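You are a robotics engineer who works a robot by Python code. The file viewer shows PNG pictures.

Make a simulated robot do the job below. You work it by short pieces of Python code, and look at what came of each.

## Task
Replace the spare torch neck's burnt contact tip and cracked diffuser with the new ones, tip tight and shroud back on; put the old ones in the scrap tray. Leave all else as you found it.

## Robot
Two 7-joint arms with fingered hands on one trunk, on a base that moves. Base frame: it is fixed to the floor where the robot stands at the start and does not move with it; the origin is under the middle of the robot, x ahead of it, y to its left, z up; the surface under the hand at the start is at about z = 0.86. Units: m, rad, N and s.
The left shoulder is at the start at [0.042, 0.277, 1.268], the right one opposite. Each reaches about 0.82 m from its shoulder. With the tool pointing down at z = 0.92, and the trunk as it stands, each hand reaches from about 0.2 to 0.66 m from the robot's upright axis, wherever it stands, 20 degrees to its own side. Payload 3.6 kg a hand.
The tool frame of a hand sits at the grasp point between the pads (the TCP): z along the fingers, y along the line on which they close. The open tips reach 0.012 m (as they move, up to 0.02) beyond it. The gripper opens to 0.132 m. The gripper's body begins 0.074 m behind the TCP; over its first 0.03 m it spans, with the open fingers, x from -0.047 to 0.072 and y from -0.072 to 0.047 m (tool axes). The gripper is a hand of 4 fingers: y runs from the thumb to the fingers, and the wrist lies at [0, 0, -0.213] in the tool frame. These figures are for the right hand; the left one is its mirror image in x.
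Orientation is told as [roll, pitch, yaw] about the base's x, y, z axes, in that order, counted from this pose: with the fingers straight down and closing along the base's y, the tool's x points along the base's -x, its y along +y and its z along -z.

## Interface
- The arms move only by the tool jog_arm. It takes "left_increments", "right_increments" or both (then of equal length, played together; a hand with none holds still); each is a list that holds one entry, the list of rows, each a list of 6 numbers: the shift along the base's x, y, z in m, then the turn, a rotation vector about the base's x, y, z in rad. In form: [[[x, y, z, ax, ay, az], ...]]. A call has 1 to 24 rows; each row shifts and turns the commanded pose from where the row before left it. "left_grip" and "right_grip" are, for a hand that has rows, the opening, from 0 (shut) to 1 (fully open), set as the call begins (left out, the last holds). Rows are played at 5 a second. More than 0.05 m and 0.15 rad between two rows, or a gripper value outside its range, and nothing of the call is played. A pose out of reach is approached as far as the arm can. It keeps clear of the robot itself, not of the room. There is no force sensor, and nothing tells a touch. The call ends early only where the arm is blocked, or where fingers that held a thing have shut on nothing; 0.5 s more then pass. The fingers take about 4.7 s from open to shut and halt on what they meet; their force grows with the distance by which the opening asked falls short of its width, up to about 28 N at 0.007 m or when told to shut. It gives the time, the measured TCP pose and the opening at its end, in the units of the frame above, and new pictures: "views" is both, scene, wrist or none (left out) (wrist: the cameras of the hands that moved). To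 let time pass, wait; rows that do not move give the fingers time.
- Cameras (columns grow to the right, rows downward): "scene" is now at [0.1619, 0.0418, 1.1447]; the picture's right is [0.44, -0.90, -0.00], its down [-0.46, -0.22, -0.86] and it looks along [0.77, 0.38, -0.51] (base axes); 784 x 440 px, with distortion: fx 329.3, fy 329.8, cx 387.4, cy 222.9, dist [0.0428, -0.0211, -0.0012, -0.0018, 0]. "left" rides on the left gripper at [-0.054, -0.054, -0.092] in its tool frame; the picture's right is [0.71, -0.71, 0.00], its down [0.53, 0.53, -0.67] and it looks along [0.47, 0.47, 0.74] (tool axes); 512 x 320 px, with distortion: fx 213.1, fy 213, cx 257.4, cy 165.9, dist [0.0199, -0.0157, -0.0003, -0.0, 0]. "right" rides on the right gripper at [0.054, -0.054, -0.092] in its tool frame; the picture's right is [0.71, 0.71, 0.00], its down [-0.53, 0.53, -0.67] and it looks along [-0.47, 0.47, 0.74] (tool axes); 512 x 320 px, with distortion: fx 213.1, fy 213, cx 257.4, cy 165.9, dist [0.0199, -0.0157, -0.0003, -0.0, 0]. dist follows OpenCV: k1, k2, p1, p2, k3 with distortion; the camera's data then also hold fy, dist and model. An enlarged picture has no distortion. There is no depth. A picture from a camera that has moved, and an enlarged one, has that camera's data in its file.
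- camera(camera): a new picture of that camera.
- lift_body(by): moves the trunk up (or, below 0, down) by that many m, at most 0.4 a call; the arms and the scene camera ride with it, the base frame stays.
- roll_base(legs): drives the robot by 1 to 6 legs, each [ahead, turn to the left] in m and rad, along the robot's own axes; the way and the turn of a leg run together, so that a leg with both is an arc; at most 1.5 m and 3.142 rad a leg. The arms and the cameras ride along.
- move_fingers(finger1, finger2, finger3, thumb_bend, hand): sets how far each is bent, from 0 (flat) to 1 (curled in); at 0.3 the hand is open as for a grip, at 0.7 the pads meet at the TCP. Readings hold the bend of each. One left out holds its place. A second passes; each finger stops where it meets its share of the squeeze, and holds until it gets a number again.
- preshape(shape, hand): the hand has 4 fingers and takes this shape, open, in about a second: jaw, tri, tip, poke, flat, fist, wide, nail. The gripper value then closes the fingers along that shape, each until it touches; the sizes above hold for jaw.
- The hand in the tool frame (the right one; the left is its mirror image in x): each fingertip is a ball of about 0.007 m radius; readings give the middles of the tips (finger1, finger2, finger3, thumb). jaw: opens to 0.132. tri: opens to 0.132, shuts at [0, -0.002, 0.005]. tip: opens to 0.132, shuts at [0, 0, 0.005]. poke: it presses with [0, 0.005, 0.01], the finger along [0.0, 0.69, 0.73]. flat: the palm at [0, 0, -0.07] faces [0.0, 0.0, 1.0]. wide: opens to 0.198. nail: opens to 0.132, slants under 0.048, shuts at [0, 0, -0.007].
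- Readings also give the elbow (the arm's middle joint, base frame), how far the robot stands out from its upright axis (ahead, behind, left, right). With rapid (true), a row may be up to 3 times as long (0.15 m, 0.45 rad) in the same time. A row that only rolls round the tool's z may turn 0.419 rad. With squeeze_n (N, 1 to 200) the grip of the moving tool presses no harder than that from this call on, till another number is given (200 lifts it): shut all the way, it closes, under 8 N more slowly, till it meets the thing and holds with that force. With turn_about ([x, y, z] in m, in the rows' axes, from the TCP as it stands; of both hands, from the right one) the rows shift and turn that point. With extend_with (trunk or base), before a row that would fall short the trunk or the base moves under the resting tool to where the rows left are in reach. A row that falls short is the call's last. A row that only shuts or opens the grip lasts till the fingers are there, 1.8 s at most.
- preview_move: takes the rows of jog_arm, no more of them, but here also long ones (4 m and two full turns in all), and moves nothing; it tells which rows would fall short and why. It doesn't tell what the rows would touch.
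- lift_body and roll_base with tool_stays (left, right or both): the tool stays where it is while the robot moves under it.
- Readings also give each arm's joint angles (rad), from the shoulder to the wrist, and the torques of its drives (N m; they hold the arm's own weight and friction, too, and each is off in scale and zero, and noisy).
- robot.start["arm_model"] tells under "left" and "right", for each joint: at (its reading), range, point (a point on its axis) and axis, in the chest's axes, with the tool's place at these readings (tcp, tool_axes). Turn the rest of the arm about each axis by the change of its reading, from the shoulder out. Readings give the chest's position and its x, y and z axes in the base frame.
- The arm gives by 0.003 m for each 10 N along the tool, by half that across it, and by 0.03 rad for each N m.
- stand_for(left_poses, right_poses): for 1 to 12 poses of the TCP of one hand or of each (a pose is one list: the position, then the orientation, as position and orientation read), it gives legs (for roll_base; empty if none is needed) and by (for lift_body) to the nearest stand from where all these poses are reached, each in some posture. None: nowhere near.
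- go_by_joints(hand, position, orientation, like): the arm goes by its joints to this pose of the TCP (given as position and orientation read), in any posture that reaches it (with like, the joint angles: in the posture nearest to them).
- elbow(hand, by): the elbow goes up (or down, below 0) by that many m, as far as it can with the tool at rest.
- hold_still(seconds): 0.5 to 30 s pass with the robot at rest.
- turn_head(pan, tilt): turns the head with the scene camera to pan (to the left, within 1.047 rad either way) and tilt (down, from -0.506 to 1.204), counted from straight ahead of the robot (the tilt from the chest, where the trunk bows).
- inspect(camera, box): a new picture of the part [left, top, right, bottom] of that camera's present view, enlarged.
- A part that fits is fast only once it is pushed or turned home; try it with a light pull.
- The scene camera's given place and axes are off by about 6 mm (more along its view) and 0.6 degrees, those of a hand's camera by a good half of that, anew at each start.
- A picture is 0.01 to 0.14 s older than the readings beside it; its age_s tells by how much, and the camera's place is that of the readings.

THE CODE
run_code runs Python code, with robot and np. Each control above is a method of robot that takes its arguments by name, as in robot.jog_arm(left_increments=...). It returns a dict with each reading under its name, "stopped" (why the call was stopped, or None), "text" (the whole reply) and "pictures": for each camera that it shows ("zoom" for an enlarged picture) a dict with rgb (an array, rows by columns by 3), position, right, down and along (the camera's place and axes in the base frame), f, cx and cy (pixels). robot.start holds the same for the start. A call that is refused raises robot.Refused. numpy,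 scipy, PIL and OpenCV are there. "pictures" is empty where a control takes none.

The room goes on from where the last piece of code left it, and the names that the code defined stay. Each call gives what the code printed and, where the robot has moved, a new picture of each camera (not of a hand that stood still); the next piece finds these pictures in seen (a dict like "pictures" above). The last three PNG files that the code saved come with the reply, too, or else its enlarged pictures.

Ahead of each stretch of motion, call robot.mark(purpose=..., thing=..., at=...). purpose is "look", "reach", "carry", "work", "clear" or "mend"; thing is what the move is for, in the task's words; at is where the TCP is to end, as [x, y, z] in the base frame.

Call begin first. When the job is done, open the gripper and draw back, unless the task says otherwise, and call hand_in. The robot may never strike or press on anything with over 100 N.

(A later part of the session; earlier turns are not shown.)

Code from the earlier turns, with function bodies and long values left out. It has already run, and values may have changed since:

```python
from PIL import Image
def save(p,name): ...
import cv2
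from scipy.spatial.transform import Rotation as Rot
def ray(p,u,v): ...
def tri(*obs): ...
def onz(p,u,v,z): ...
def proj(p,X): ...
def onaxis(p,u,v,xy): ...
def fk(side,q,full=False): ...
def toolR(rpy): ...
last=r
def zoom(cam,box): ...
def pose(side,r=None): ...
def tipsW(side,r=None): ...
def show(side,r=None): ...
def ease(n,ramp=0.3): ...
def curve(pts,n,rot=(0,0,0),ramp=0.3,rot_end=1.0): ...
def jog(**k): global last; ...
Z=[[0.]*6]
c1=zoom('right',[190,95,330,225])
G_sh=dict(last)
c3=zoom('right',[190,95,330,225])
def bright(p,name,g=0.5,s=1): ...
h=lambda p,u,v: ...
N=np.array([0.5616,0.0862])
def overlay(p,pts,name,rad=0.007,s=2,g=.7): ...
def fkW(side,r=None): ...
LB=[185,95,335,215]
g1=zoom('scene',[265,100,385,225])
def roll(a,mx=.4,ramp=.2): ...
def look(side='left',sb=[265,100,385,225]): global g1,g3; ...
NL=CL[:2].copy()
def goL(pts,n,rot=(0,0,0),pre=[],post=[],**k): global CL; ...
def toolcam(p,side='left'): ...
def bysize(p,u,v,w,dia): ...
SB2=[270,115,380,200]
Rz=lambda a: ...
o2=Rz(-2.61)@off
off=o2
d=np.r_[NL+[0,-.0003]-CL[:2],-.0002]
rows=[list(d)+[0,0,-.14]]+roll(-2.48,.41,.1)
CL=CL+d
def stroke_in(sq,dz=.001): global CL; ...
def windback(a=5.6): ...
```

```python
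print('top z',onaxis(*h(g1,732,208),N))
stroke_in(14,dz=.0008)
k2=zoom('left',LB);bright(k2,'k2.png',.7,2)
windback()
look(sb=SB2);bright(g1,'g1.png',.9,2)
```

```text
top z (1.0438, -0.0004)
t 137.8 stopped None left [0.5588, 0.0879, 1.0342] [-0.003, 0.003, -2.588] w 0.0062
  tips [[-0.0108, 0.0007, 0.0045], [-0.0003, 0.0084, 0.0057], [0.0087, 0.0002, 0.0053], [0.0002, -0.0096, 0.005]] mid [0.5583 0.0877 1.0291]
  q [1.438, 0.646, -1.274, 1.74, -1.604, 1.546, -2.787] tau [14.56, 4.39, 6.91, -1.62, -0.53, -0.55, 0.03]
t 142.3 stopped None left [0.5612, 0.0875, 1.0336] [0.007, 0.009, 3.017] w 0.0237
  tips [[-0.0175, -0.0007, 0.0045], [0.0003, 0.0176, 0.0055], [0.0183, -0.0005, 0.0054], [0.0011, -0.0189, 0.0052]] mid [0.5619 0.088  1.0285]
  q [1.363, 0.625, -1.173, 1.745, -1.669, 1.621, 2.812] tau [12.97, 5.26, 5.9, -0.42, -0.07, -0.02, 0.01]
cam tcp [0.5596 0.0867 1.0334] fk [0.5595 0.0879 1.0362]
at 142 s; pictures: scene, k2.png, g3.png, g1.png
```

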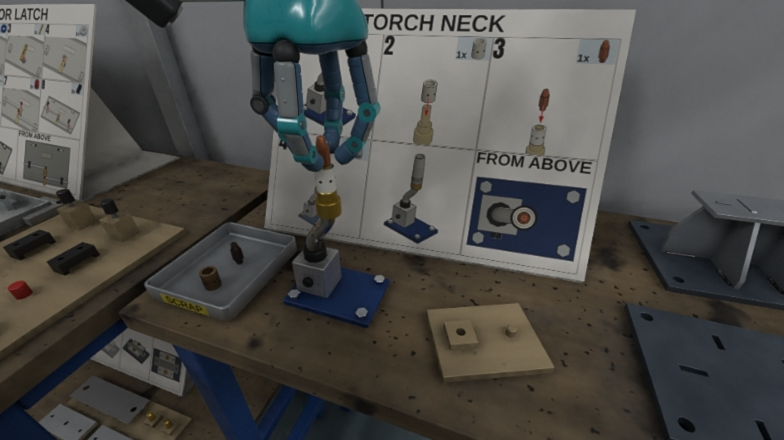

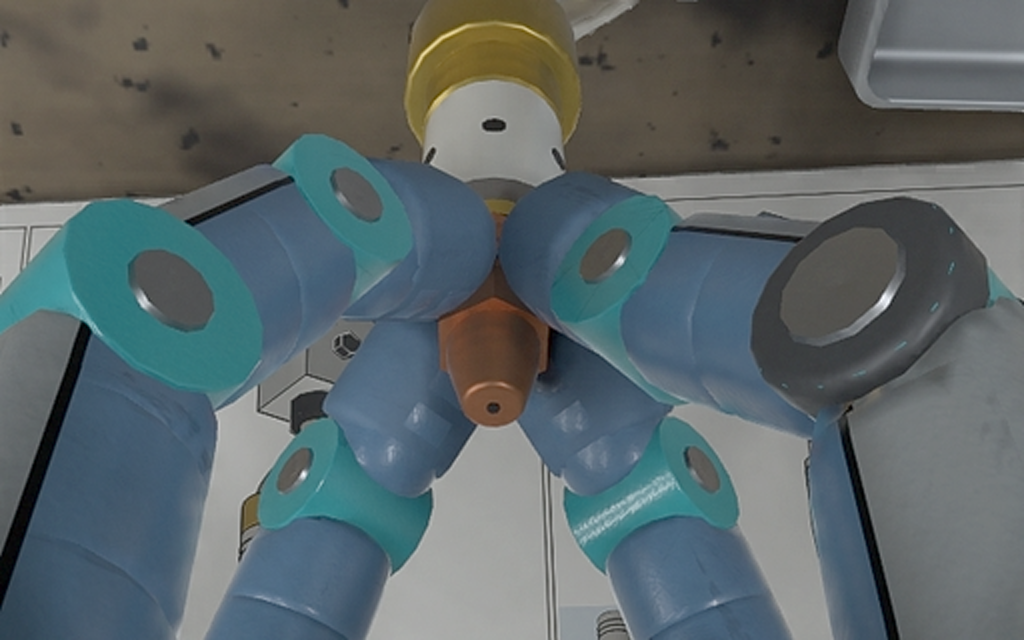

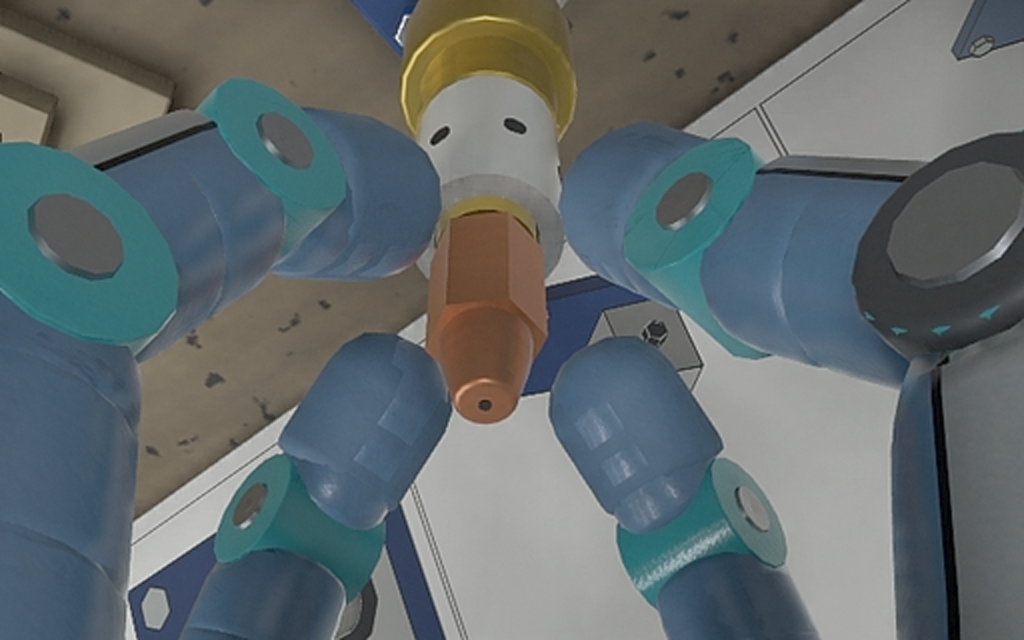

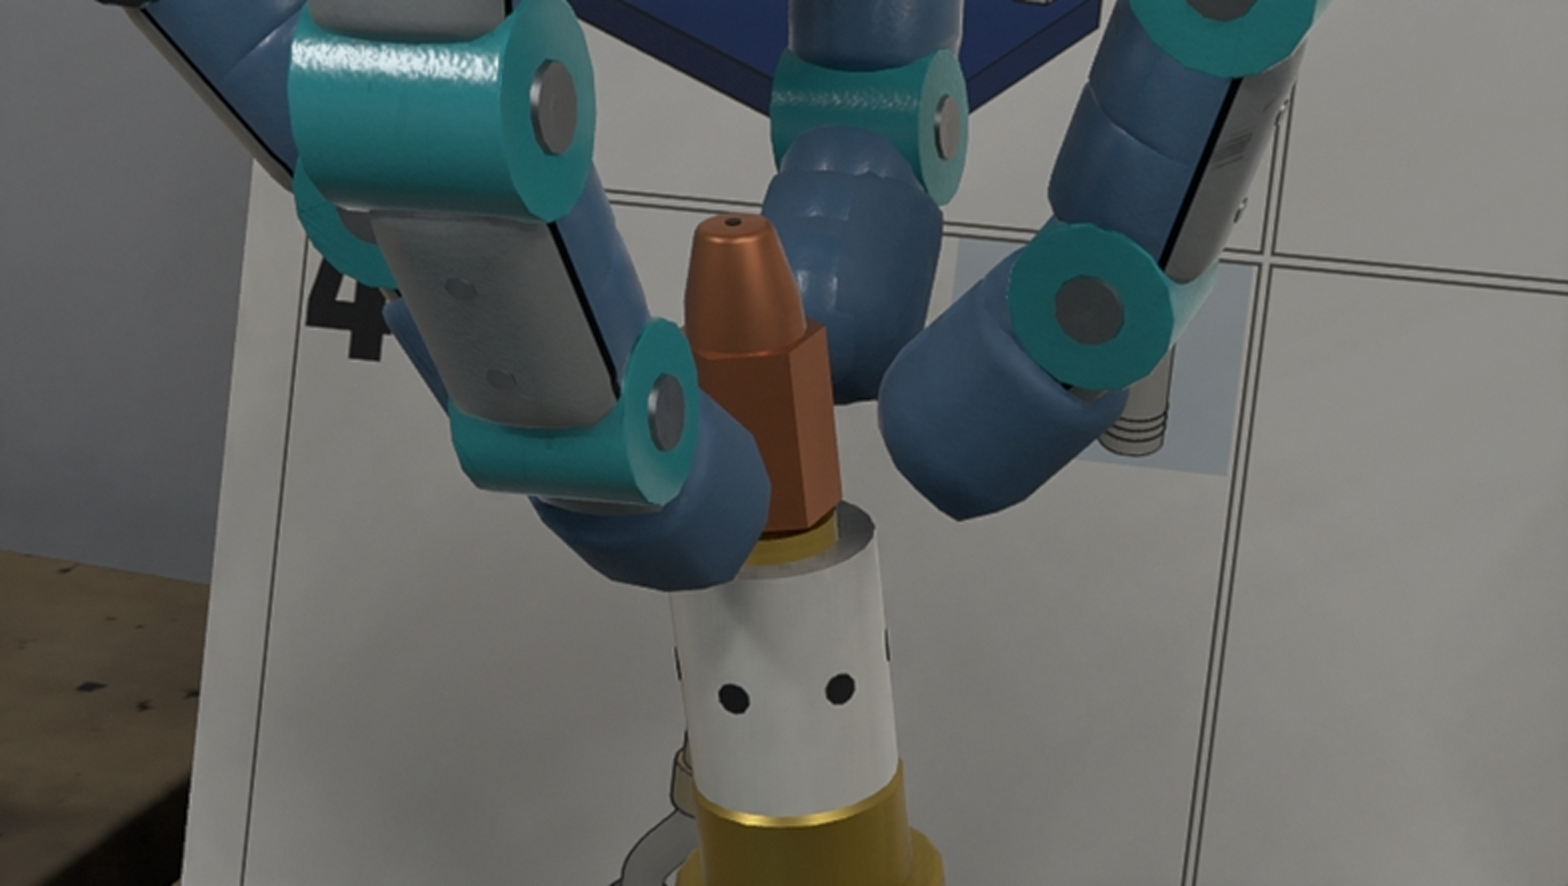

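```python
HB=[222,128,292,184]
ims=[]
def snap():
    p=zoom('left',HB);im=p['rgb'].copy();cv2.putText(im,'%.2f %.2f'%(last['left_orientation'][2],last['left_joint torques'][6]),(5,20),0,.6,(255,255,0),1);ims.append(im)
def sheet(name='sheet.png',c=3):
    L=ims+[np.zeros_like(ims[0])]*(-len(ims)%c)
    Image.fromarray((255*(np.vstack([np.hstack(L[i:i+c]) for i in range(0,len(L),c)])/255.)**.7).astype(np.uint8)).save(name)
snap()
jog(left=Z+roll(-2.0,.35),left_grip=0.0,squeeze_n=200);show('left');snap()
for i in range(3):
    if last['left_joint torques'][6]<-.06: break
    jog(left=roll(-.45,.2));show('left');snap()
sheet()
```

```text
t 145.4 stopped None left [0.5594, 0.0871, 1.0335] [0.01, 0.01, 1.012] w 0.0072
  tips [[-0.0101, 0.001, 0.0061], [-0.0002, 0.0092, 0.0061], [0.0079, 0.0, 0.0031], [-0.0001, -0.0083, 0.0042]] mid [0.5593 0.0879 1.0286]
  q [1.398, 0.632, -1.22, 1.731, -1.62, 1.588, 0.799] tau [15.76, 7.82, 7.3, -1.32, -0.66, 0.84, 0.02]
t 146.5 stopped None left [0.5581, 0.0867, 1.0318] [0.013, 0.011, 0.558] w 0.0072
  tips [[-0.0101, 0.001, 0.0061], [-0.0002, 0.0092, 0.0061], [0.0079, 0.0, 0.0031], [-0.0001, -0.0083, 0.0042]] mid [0.5583 0.0875 1.0269]
  q [1.407, 0.628, -1.232, 1.728, -1.616, 1.587, 0.353] tau [15.25, 6.51, 7.11, -1.5, -0.61, 0.35, 0.03]
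t 147.6 stopped None left [0.5577, 0.0869, 1.0318] [0.007, 0.013, 0.11] w 0.0072
  tips [[-0.0101, 0.001, 0.0061], [-0.0002, 0.0092, 0.0061], [0.0079, 0.0, 0.0031], [-0.0001, -0.0083, 0.0042]] mid [0.5582 0.0875 1.0269]
  q [1.414, 0.63, -1.239, 1.73, -1.611, 1.583, -0.096] tau [16.22, 7.08, 7.78, -1.97, -0.94, 0.32, -0.01]
t 148.7 stopped None left [0.5568, 0.0863, 1.0331] [0.0, 0.011, -0.336] w 0.0073
  tips [[-0.0101, 0.001, 0.0061], [0.0012, 0.0087, 0.005], [0.0092, 0.0002, 0.0036], [-0.0001, -0.0083, 0.0042]] mid [0.5568 0.0867 1.0284]
  q [1.415, 0.635, -1.246, 1.735, -1.613, 1.573, -0.538] tau [15.66, 7.63, 7.81, -2.37, -1.38, -0.05, -0.11]
at 149 s; pictures: scene, left, sheet.png
```

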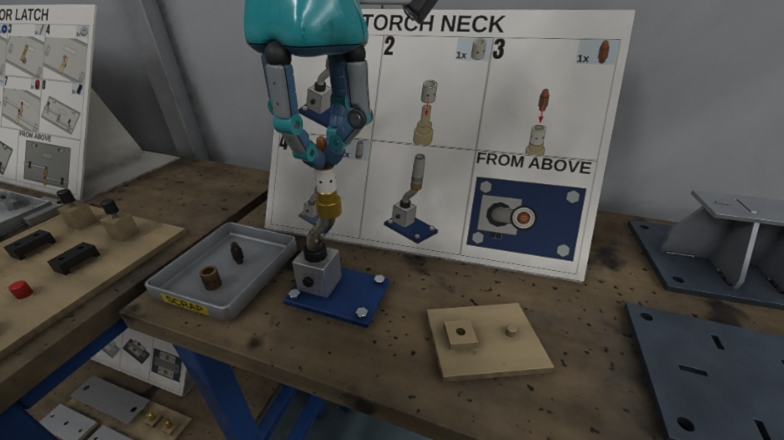

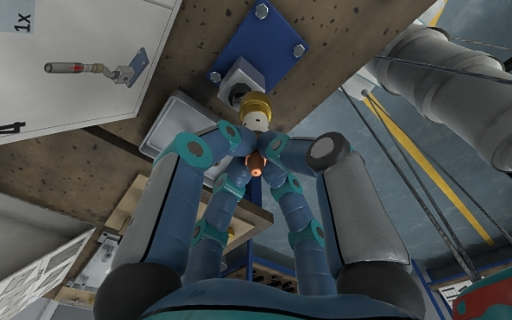

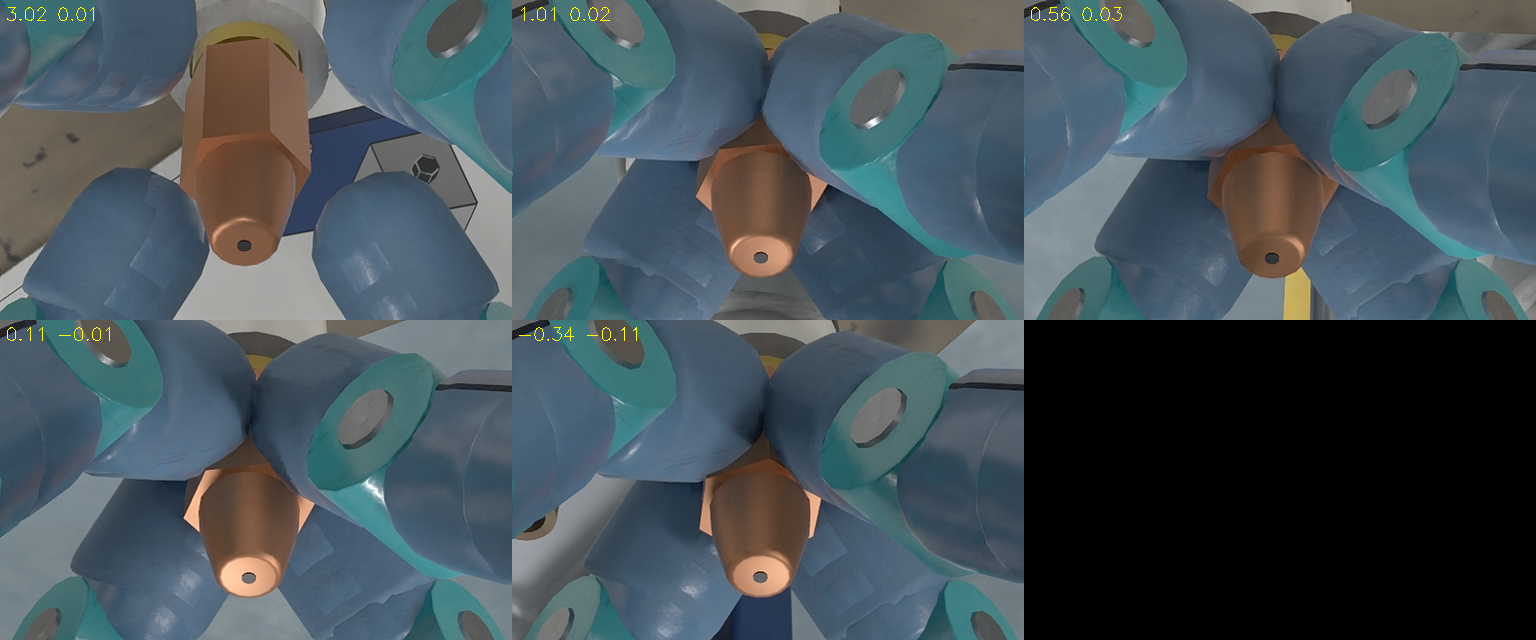

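```python
p_a=zoom('left',[235,145,277,181]);la=dict(last);bright(p_a,'pa.png',.6,2)
jog(left=roll(-.35,.12));show('left')
p_b=zoom('left',[235,145,277,181]);lb=dict(last);bright(p_b,'pb.png',.6,2)
```

```text
t 150.0 stopped None left [0.5572, 0.0885, 1.0332] [0.004, 0.01, -0.69] w 0.0074
  tips [[-0.0113, 0.0001, 0.0053], [-0.0002, 0.0081, 0.0051], [0.0064, -0.0008, 0.0037], [-0.0009, -0.0086, 0.0046]] mid [0.5581 0.0874 1.0285]
  q [1.421, 0.639, -1.253, 1.74, -1.611, 1.573, -0.888] tau [16.61, 5.43, 8.77, -2.15, -1.37, -1.22, -0.14]
at 150 s; pictures: scene, left, pa.png, pb.png
```

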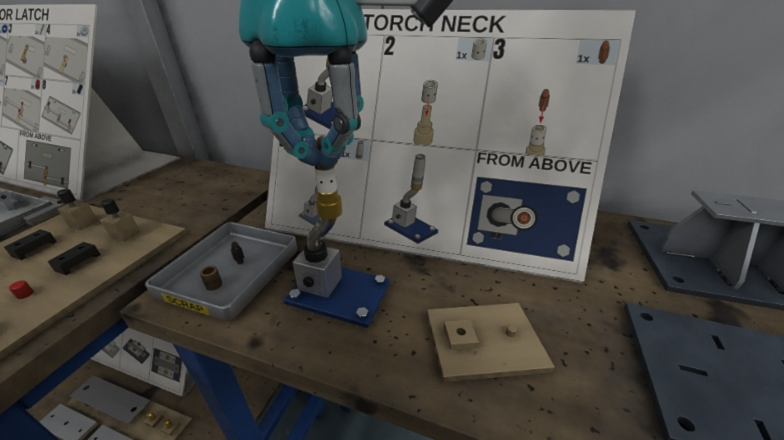

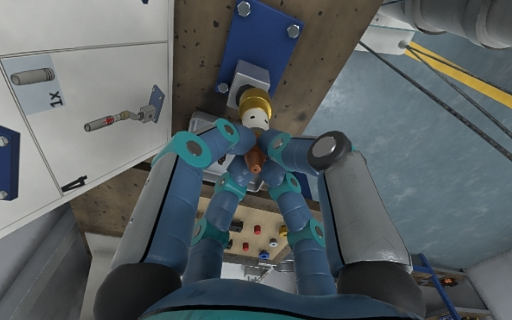

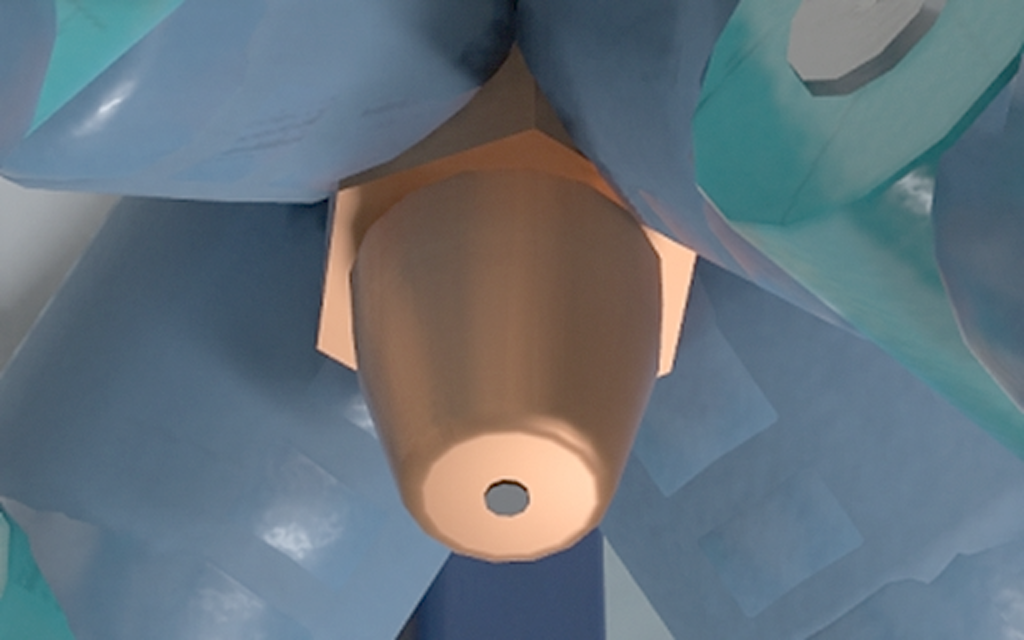

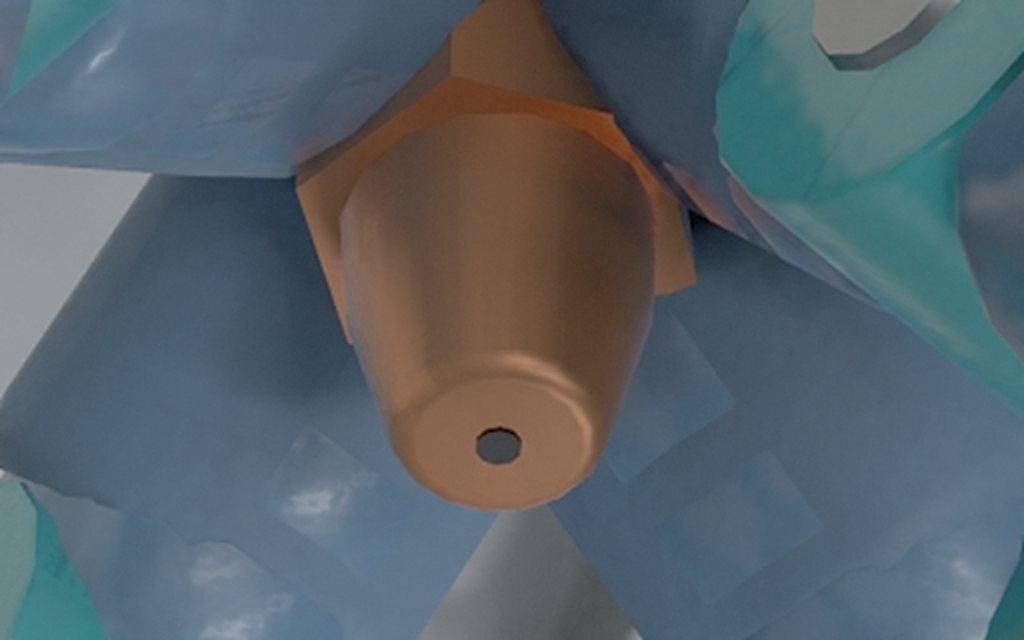

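```python
c5=zoom('right',[190,95,330,225]);show('right')
Image.fromarray(cv2.resize(np.hstack([c1['rgb'][:,150:370],c3['rgb'][:,150:370],c5['rgb'][:,150:370]]),None,fx=2,fy=2,interpolation=cv2.INTER_CUBIC)).save('cmp.png')
print(G_sh['right_position'],G_sh['right_orientation'],fkW('right',G_sh),fkW('right'))
```

```text
t 150.0 stopped None right [0.5197, -0.2517, 1.1504] [-0.002, 0.004, 0.662] w 0.0186
  tips [[0.0164, 0.0004, 0.0032], [-0.0006, 0.017, 0.0042], [-0.0123, 0.0005, 0.005], [0.0007, -0.0124, 0.0039]] mid [ 0.518  -0.2513  1.1463]
  q [1.731, 1.283, -1.429, 2.056, -1.232, 1.501, 2.021] tau [11.7, 3.04, 5.02, -1.66, 0.04, 0.16, 0.04]
[0.5615, 0.0879, 1.0172] [0.0, 0.002, 1.069] [0.561  0.0893 1.0206] [ 0.5194 -0.2522  1.152 ]
at 150 s; pictures: cmp.png
```

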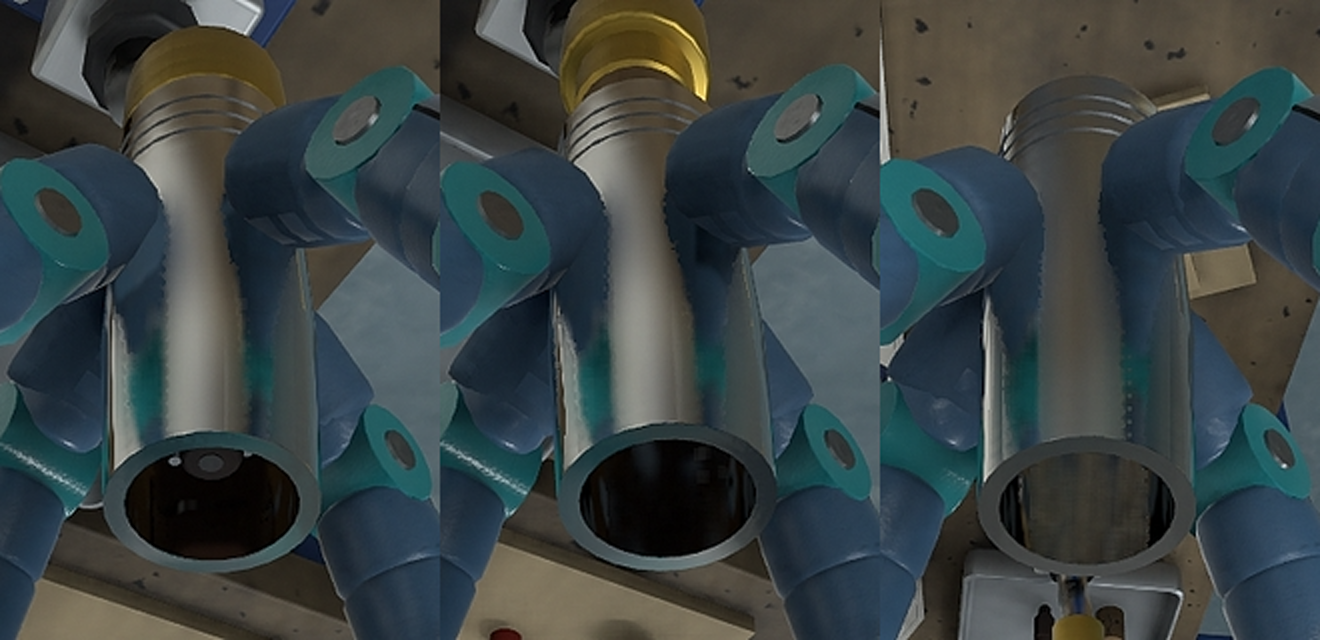

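```python
robot.mark(purpose='clear',thing='new contact tip',at=[0.53,0.31,1.15])
jog(left=Z,left_grip=0.22)
CR=np.array([0.5199,-0.2524,1.1505]);tR=np.array([0.5618,0.0877,1.087])
ll=curve([CL,CL+[0,0,.09],[0.53,0.31,1.15]],11)+Z*5
rr=Z*3+curve([CR,[tR[0],tR[1],1.16],tR],13,rot=(0,0,.41))
robot.mark(purpose='carry',thing='shroud',at=tR.tolist())
jog(left=ll,right=rr);CL=np.array([0.53,0.31,1.15]);CR=tR.copy();show('right');show('left')
SB3=[262,95,388,225]
LB=[190,60,330,190]
look('right',sb=SB3);bright(g1,'g1.png',.9,2)
```

```text
t 155.2 stopped None right [0.5612, 0.0898, 1.088] [-0.003, -0.002, 1.073] w 0.0186
  tips [[0.0164, 0.0004, 0.0032], [-0.0006, 0.017, 0.0042], [-0.0123, 0.0005, 0.005], [0.0007, -0.0124, 0.0039]] mid [0.5595 0.0895 1.0839]
  q [1.831, 0.169, -1.454, 1.169, -1.302, 1.45, 1.84] tau [15.39, 6.55, 4.89, -1.25, -0.05, 0.11, 0.05]
t 155.2 stopped None left [0.5306, 0.3107, 1.151] [0.002, 0.005, -0.687] w 0.0293
  tips [[-0.0213, -0.0001, 0.0052], [0.0003, 0.0214, 0.0049], [0.0216, -0.0002, 0.0053], [-0.0003, -0.0216, 0.0056]] mid [0.5304 0.3107 1.1458]
  q [1.356, 1.337, -0.995, 1.998, -1.339, 1.724, -1.269] tau [10.13, 5.31, 5.55, -2.05, -0.1, -0.08, 0.06]
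cam tcp [0.5609 0.0875 1.0882] fk [0.5611 0.0881 1.0888]
at 155 s; pictures: scene, right, left, g3.png, g1.png
```

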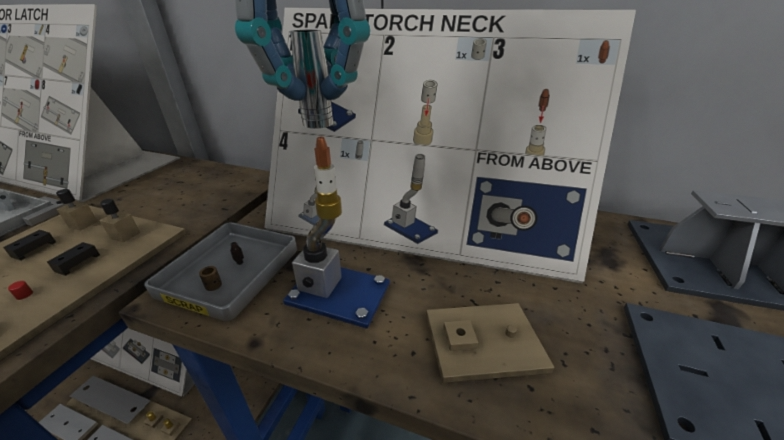

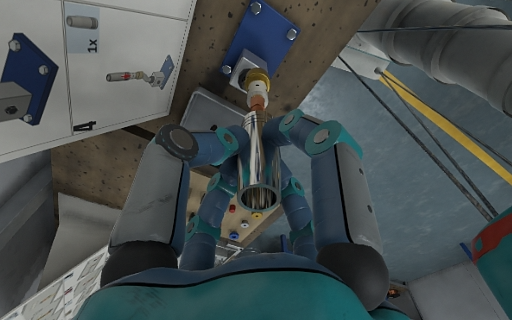

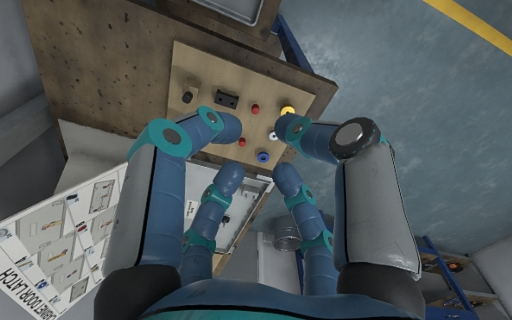

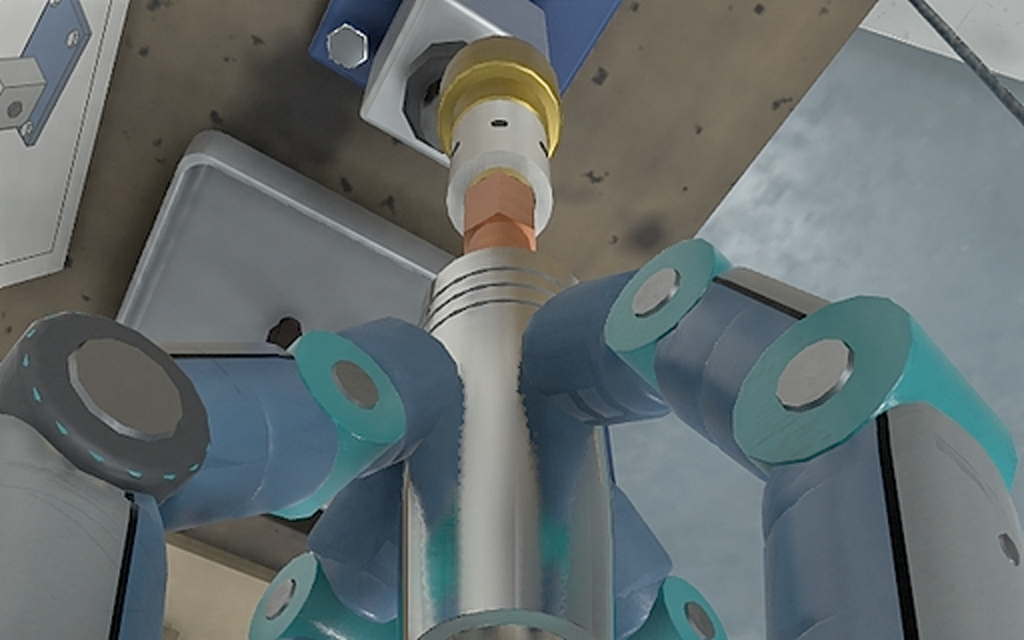

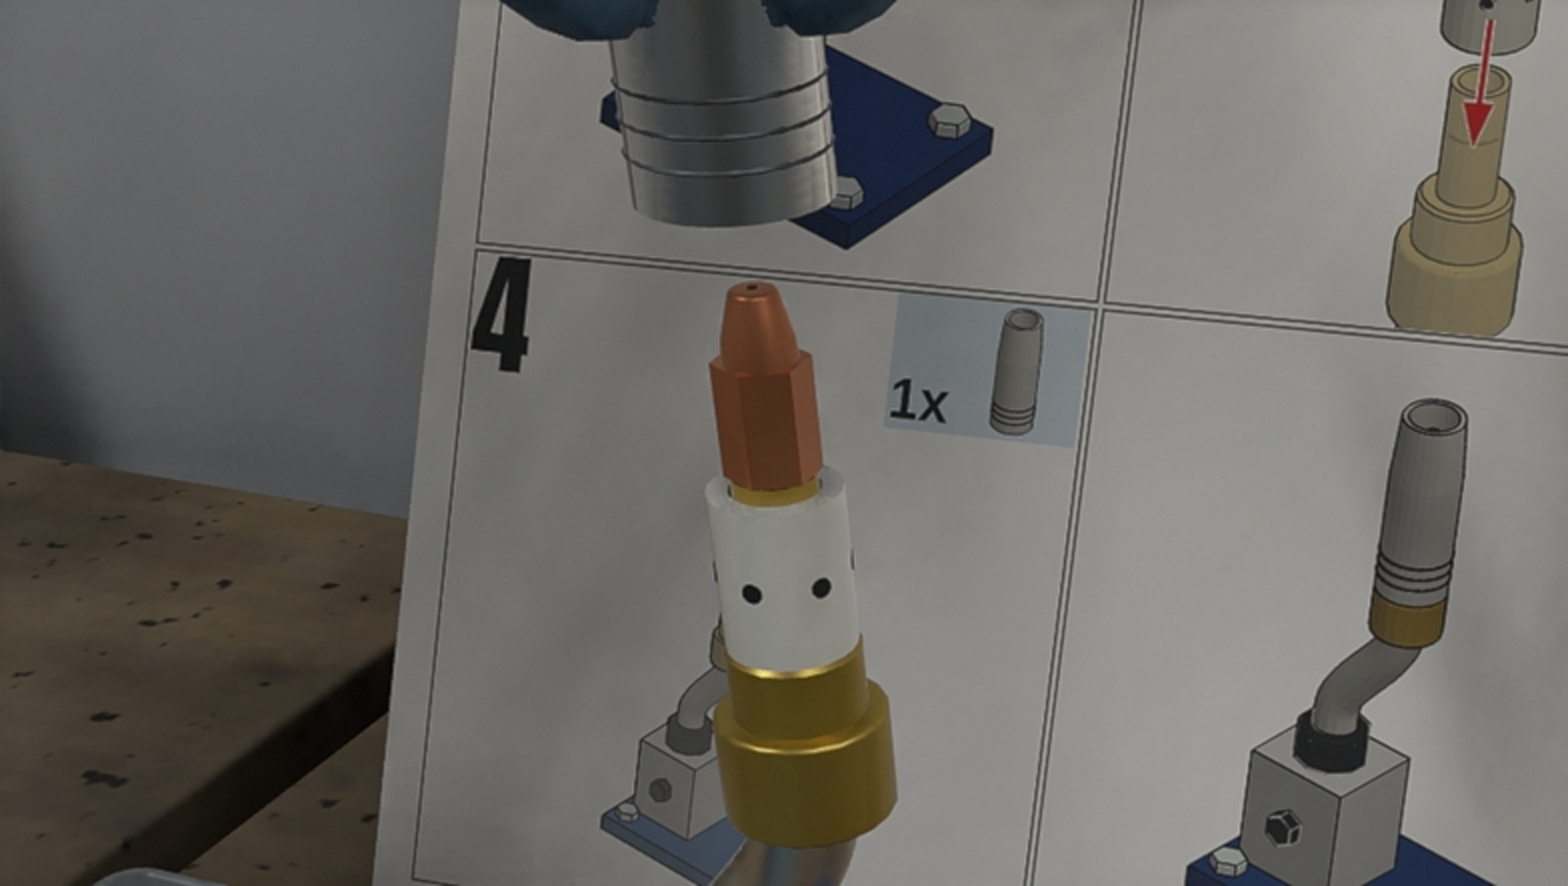

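```python
print('tip top',onaxis(*h(g1,751.5,287),N),'shroud bottom',onaxis(*h(g1,735,200),N))
def goR(pts,n,rot=(0,0,0),**k):
    global CR
    rows=curve([CR]+[np.array(p,float) for p in pts],n,rot=rot)
    jog(right=rows,**k);CR=CR+np.array(rows)[:,:3].sum(0);show('right');print('  cmd',CR.round(4))
goR([CR+[.0001,-.0005,-.033]],5)
look('right',sb=SB3);bright(g1,'g1.png',.9,2)
```

```text
tip top (1.0421, -0.0003) shroud bottom (1.0528, 0.0005)
t 156.7 stopped None right [0.5619, 0.0877, 1.0522] [-0.003, -0.001, 1.07] w 0.0186
  tips [[0.0164, 0.0004, 0.0032], [-0.0006, 0.017, 0.0042], [-0.0123, 0.0005, 0.005], [0.0007, -0.0124, 0.0039]] mid [0.5602 0.0874 1.0481]
  q [1.78, 0.152, -1.492, 1.178, -1.34, 1.398, 1.848] tau [15.62, 5.99, 5.29, -0.81, 0.08, 0.18, 0.1]
  cmd [0.5619 0.0872 1.054 ]
cam tcp [0.5615 0.0862 1.0532] fk [0.5618 0.0868 1.0546]
at 157 s; pictures: scene, right, g3.png, g1.png
```

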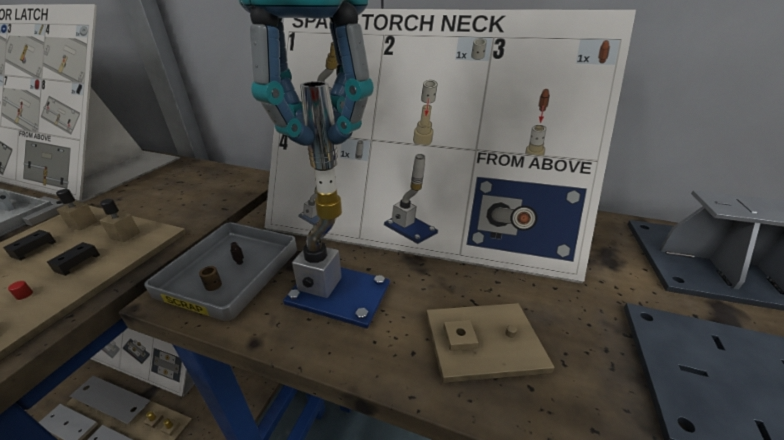

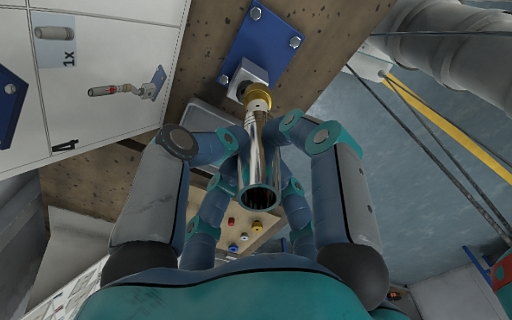

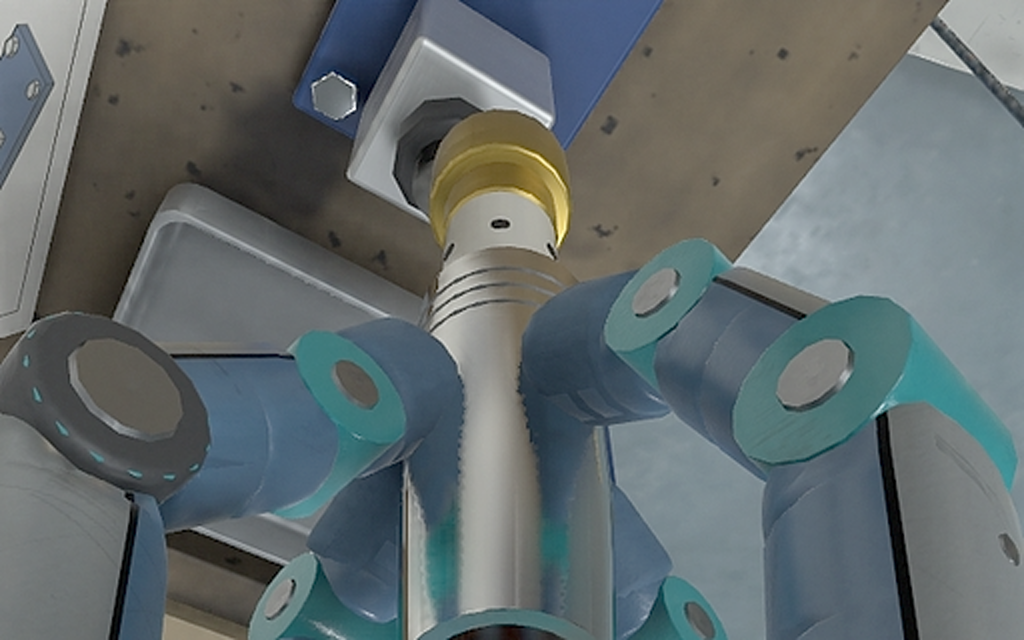

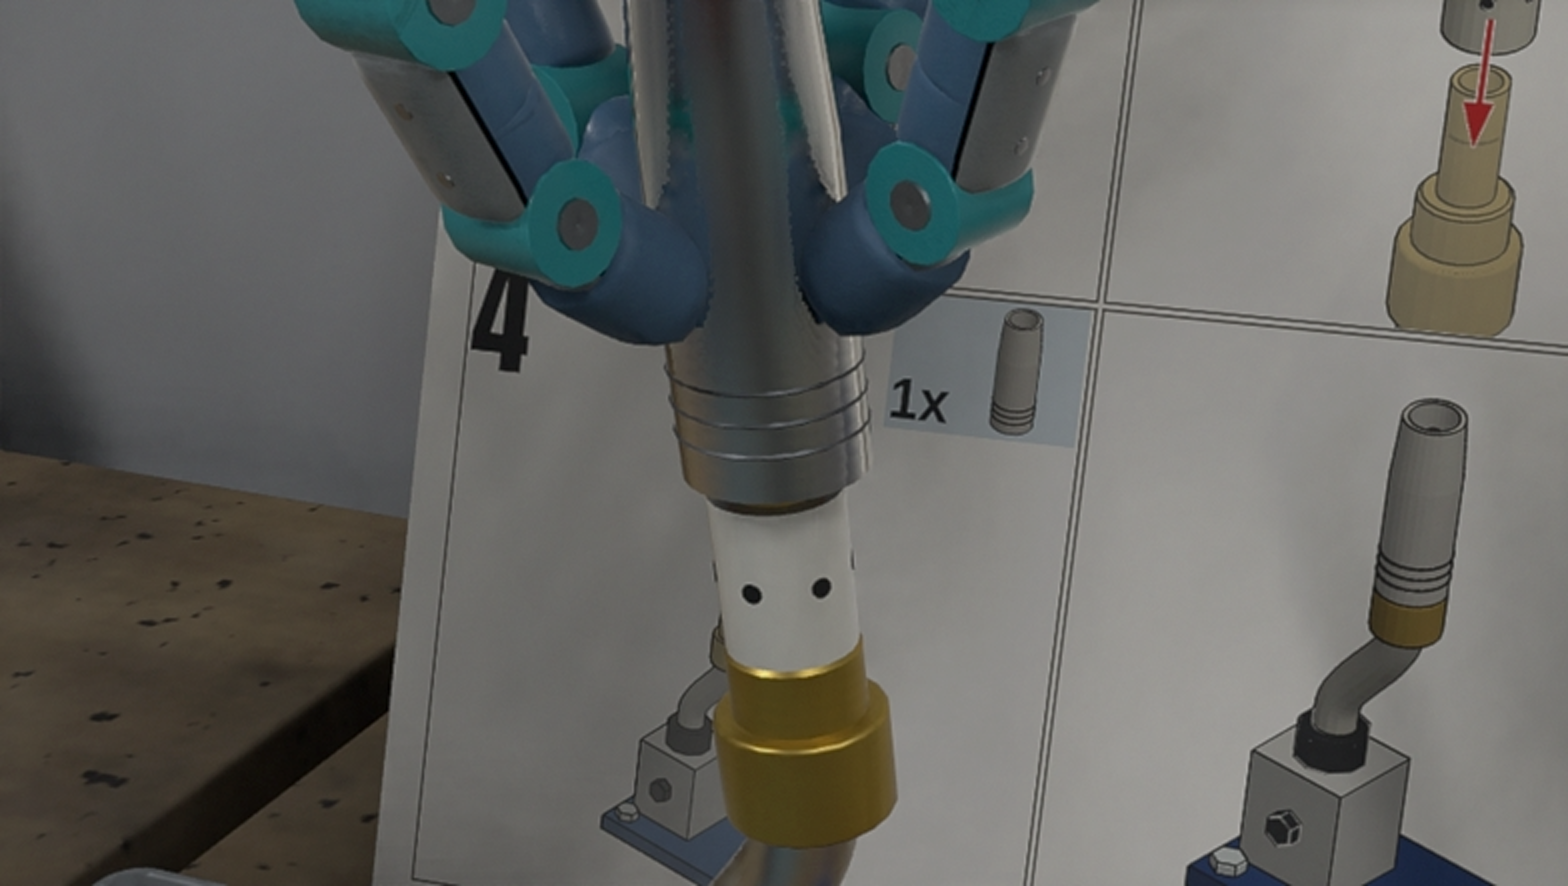

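```python
robot.mark(purpose='work',thing='shroud',at=[0.5618,0.0875,1.016])
goR([CR+[-.0001,.0003,-.0005],CR+[-.0001,.0003,-.007]],3)
tq=last['right_joint torques']
if tq[0]>13.3 and not last['stopped']:
    goR([CR+[0,0,-.017]],4)
look('right',sb=SB3);bright(g1,'g1.png',.9,2)
```

```text
t 157.8 stopped None right [0.5609, 0.0881, 1.0491] [-0.003, -0.001, 1.07] w 0.0185
  tips [[0.018, 0.0004, 0.0043], [-0.0006, 0.017, 0.0042], [-0.0123, 0.0005, 0.005], [0.0007, -0.0124, 0.0039]] mid [0.559  0.0875 1.0447]
  q [1.775, 0.147, -1.497, 1.178, -1.346, 1.391, 1.852] tau [13.59, 5.79, 3.7, 0.01, 0.01, -0.12, 0.08]
  cmd [0.5618 0.0875 1.047 ]
t 159.1 stopped None right [0.562, 0.0879, 1.0298] [-0.002, 0.0, 1.07] w 0.0192
  tips [[0.0193, 0.0001, 0.0054], [-0.0006, 0.017, 0.0042], [-0.0103, 0.0001, 0.0032], [0.0005, -0.011, 0.0036]] mid [0.5596 0.0867 1.0257]
  q [1.744, 0.133, -1.518, 1.169, -1.363, 1.365, 1.847] tau [14.73, 6.16, 4.6, -0.74, 0.32, 0.57, 0.03]
  cmd [0.5618 0.0875 1.03  ]
cam tcp [0.5615 0.0866 1.0286] fk [0.5607 0.0872 1.0316]
at 159 s; pictures: scene, right, g3.png, g1.png
```

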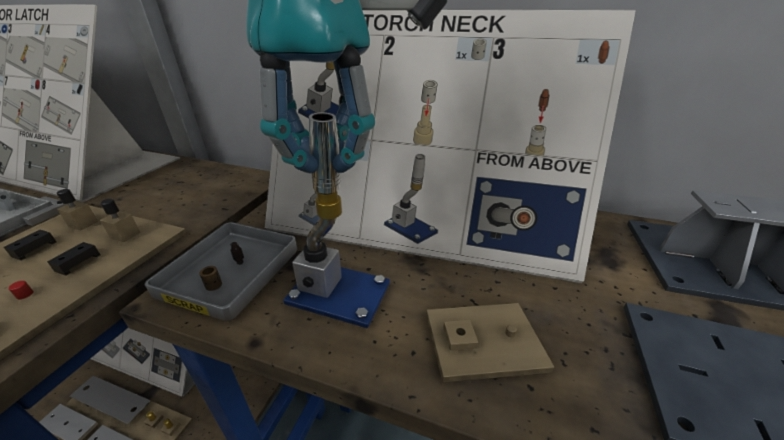

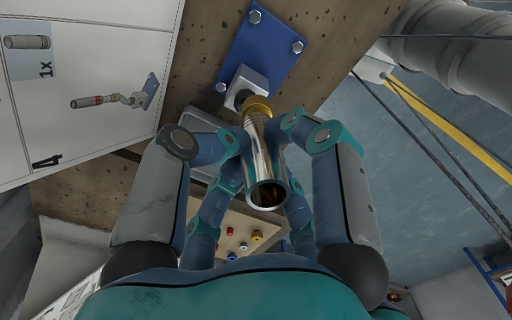

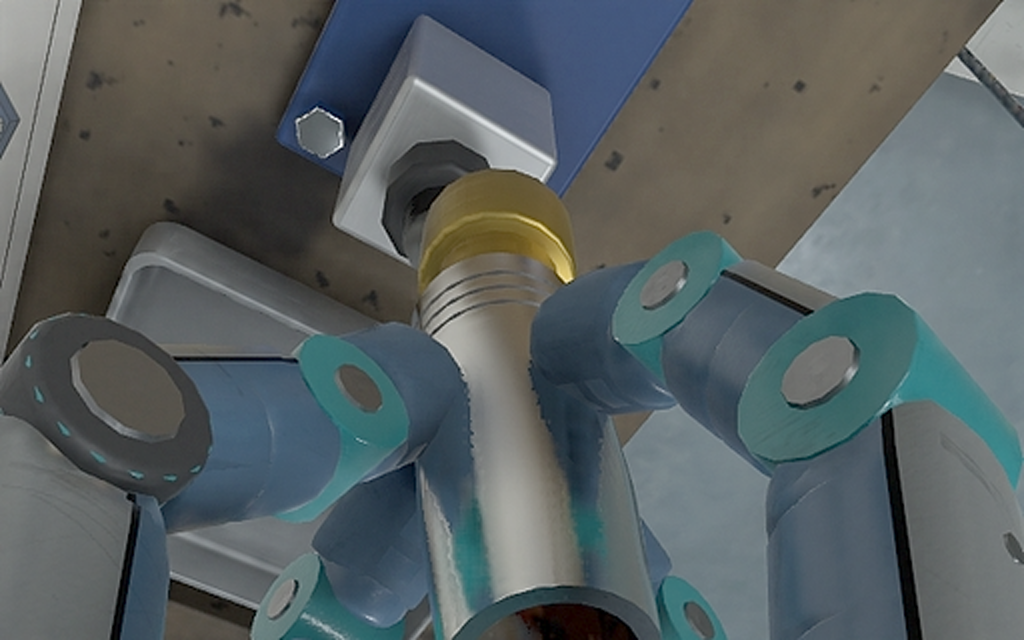

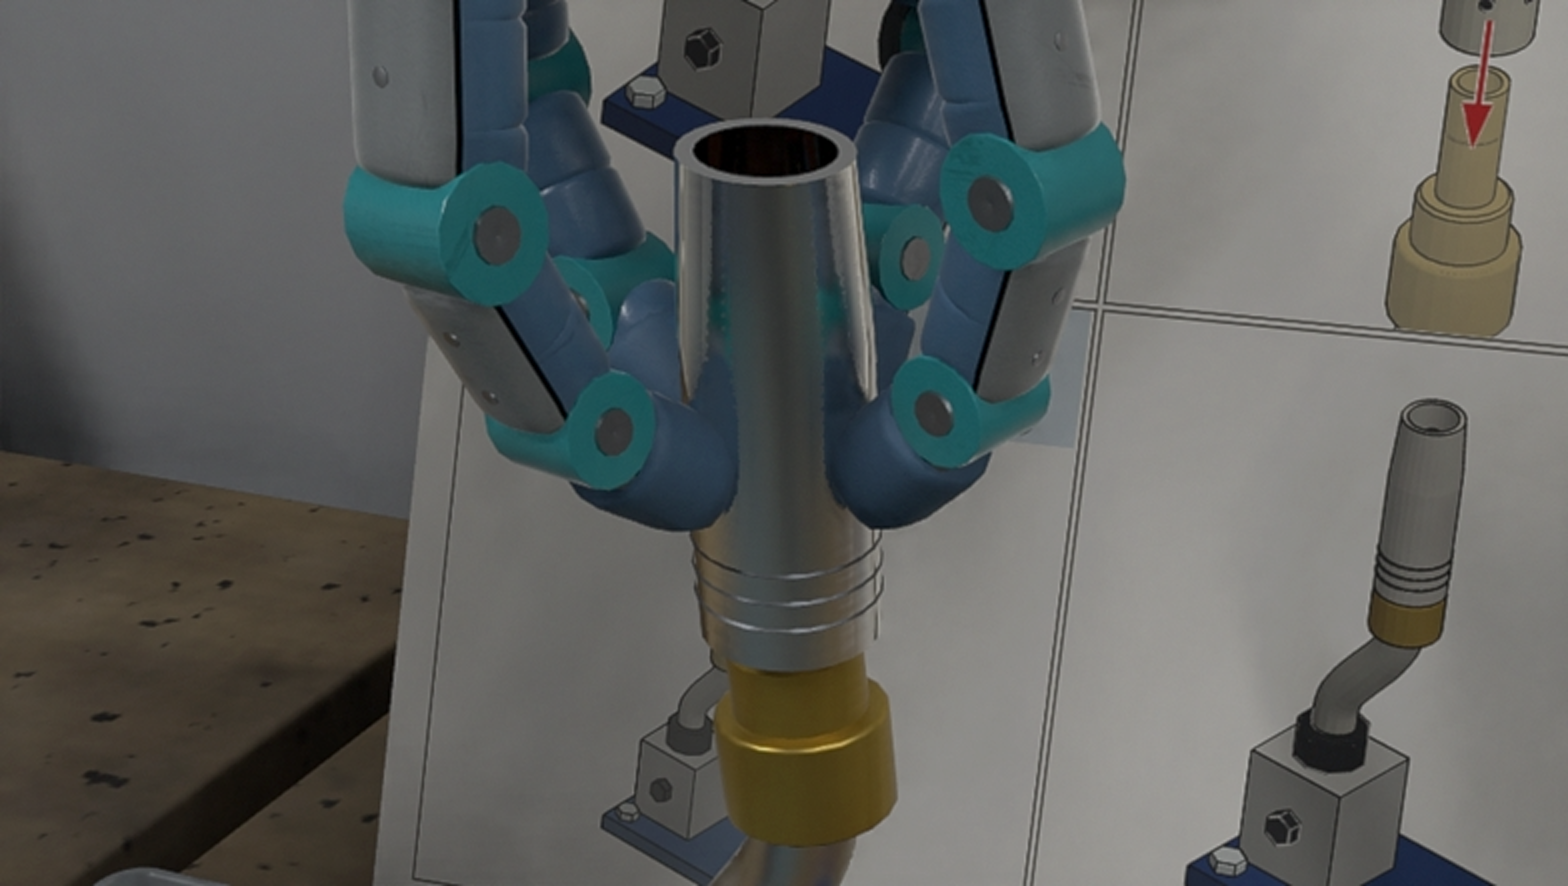

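```python
goR([CR+[.0014,.0019,0]],2)
LB=[190,95,330,225]
look('right',sb=SB3);bright(g1,'g1.png',.9,2)
```

```text
t 160.3 stopped None right [0.5637, 0.0894, 1.0294] [0.0, 0.003, 1.07] w 0.0192
  tips [[0.0193, 0.0001, 0.0054], [-0.0006, 0.017, 0.0042], [-0.0103, 0.0001, 0.0032], [0.0005, -0.011, 0.0036]] mid [0.5613 0.0882 1.0253]
  q [1.744, 0.122, -1.518, 1.152, -1.36, 1.368, 1.84] tau [16.06, 5.65, 5.22, -1.5, 0.04, -0.21, 0.06]
  cmd [0.5632 0.0894 1.03  ]
cam tcp [0.5637 0.0881 1.0286] fk [0.5615 0.0892 1.0308]
at 160 s; pictures: scene, g3.png, g1.png
```

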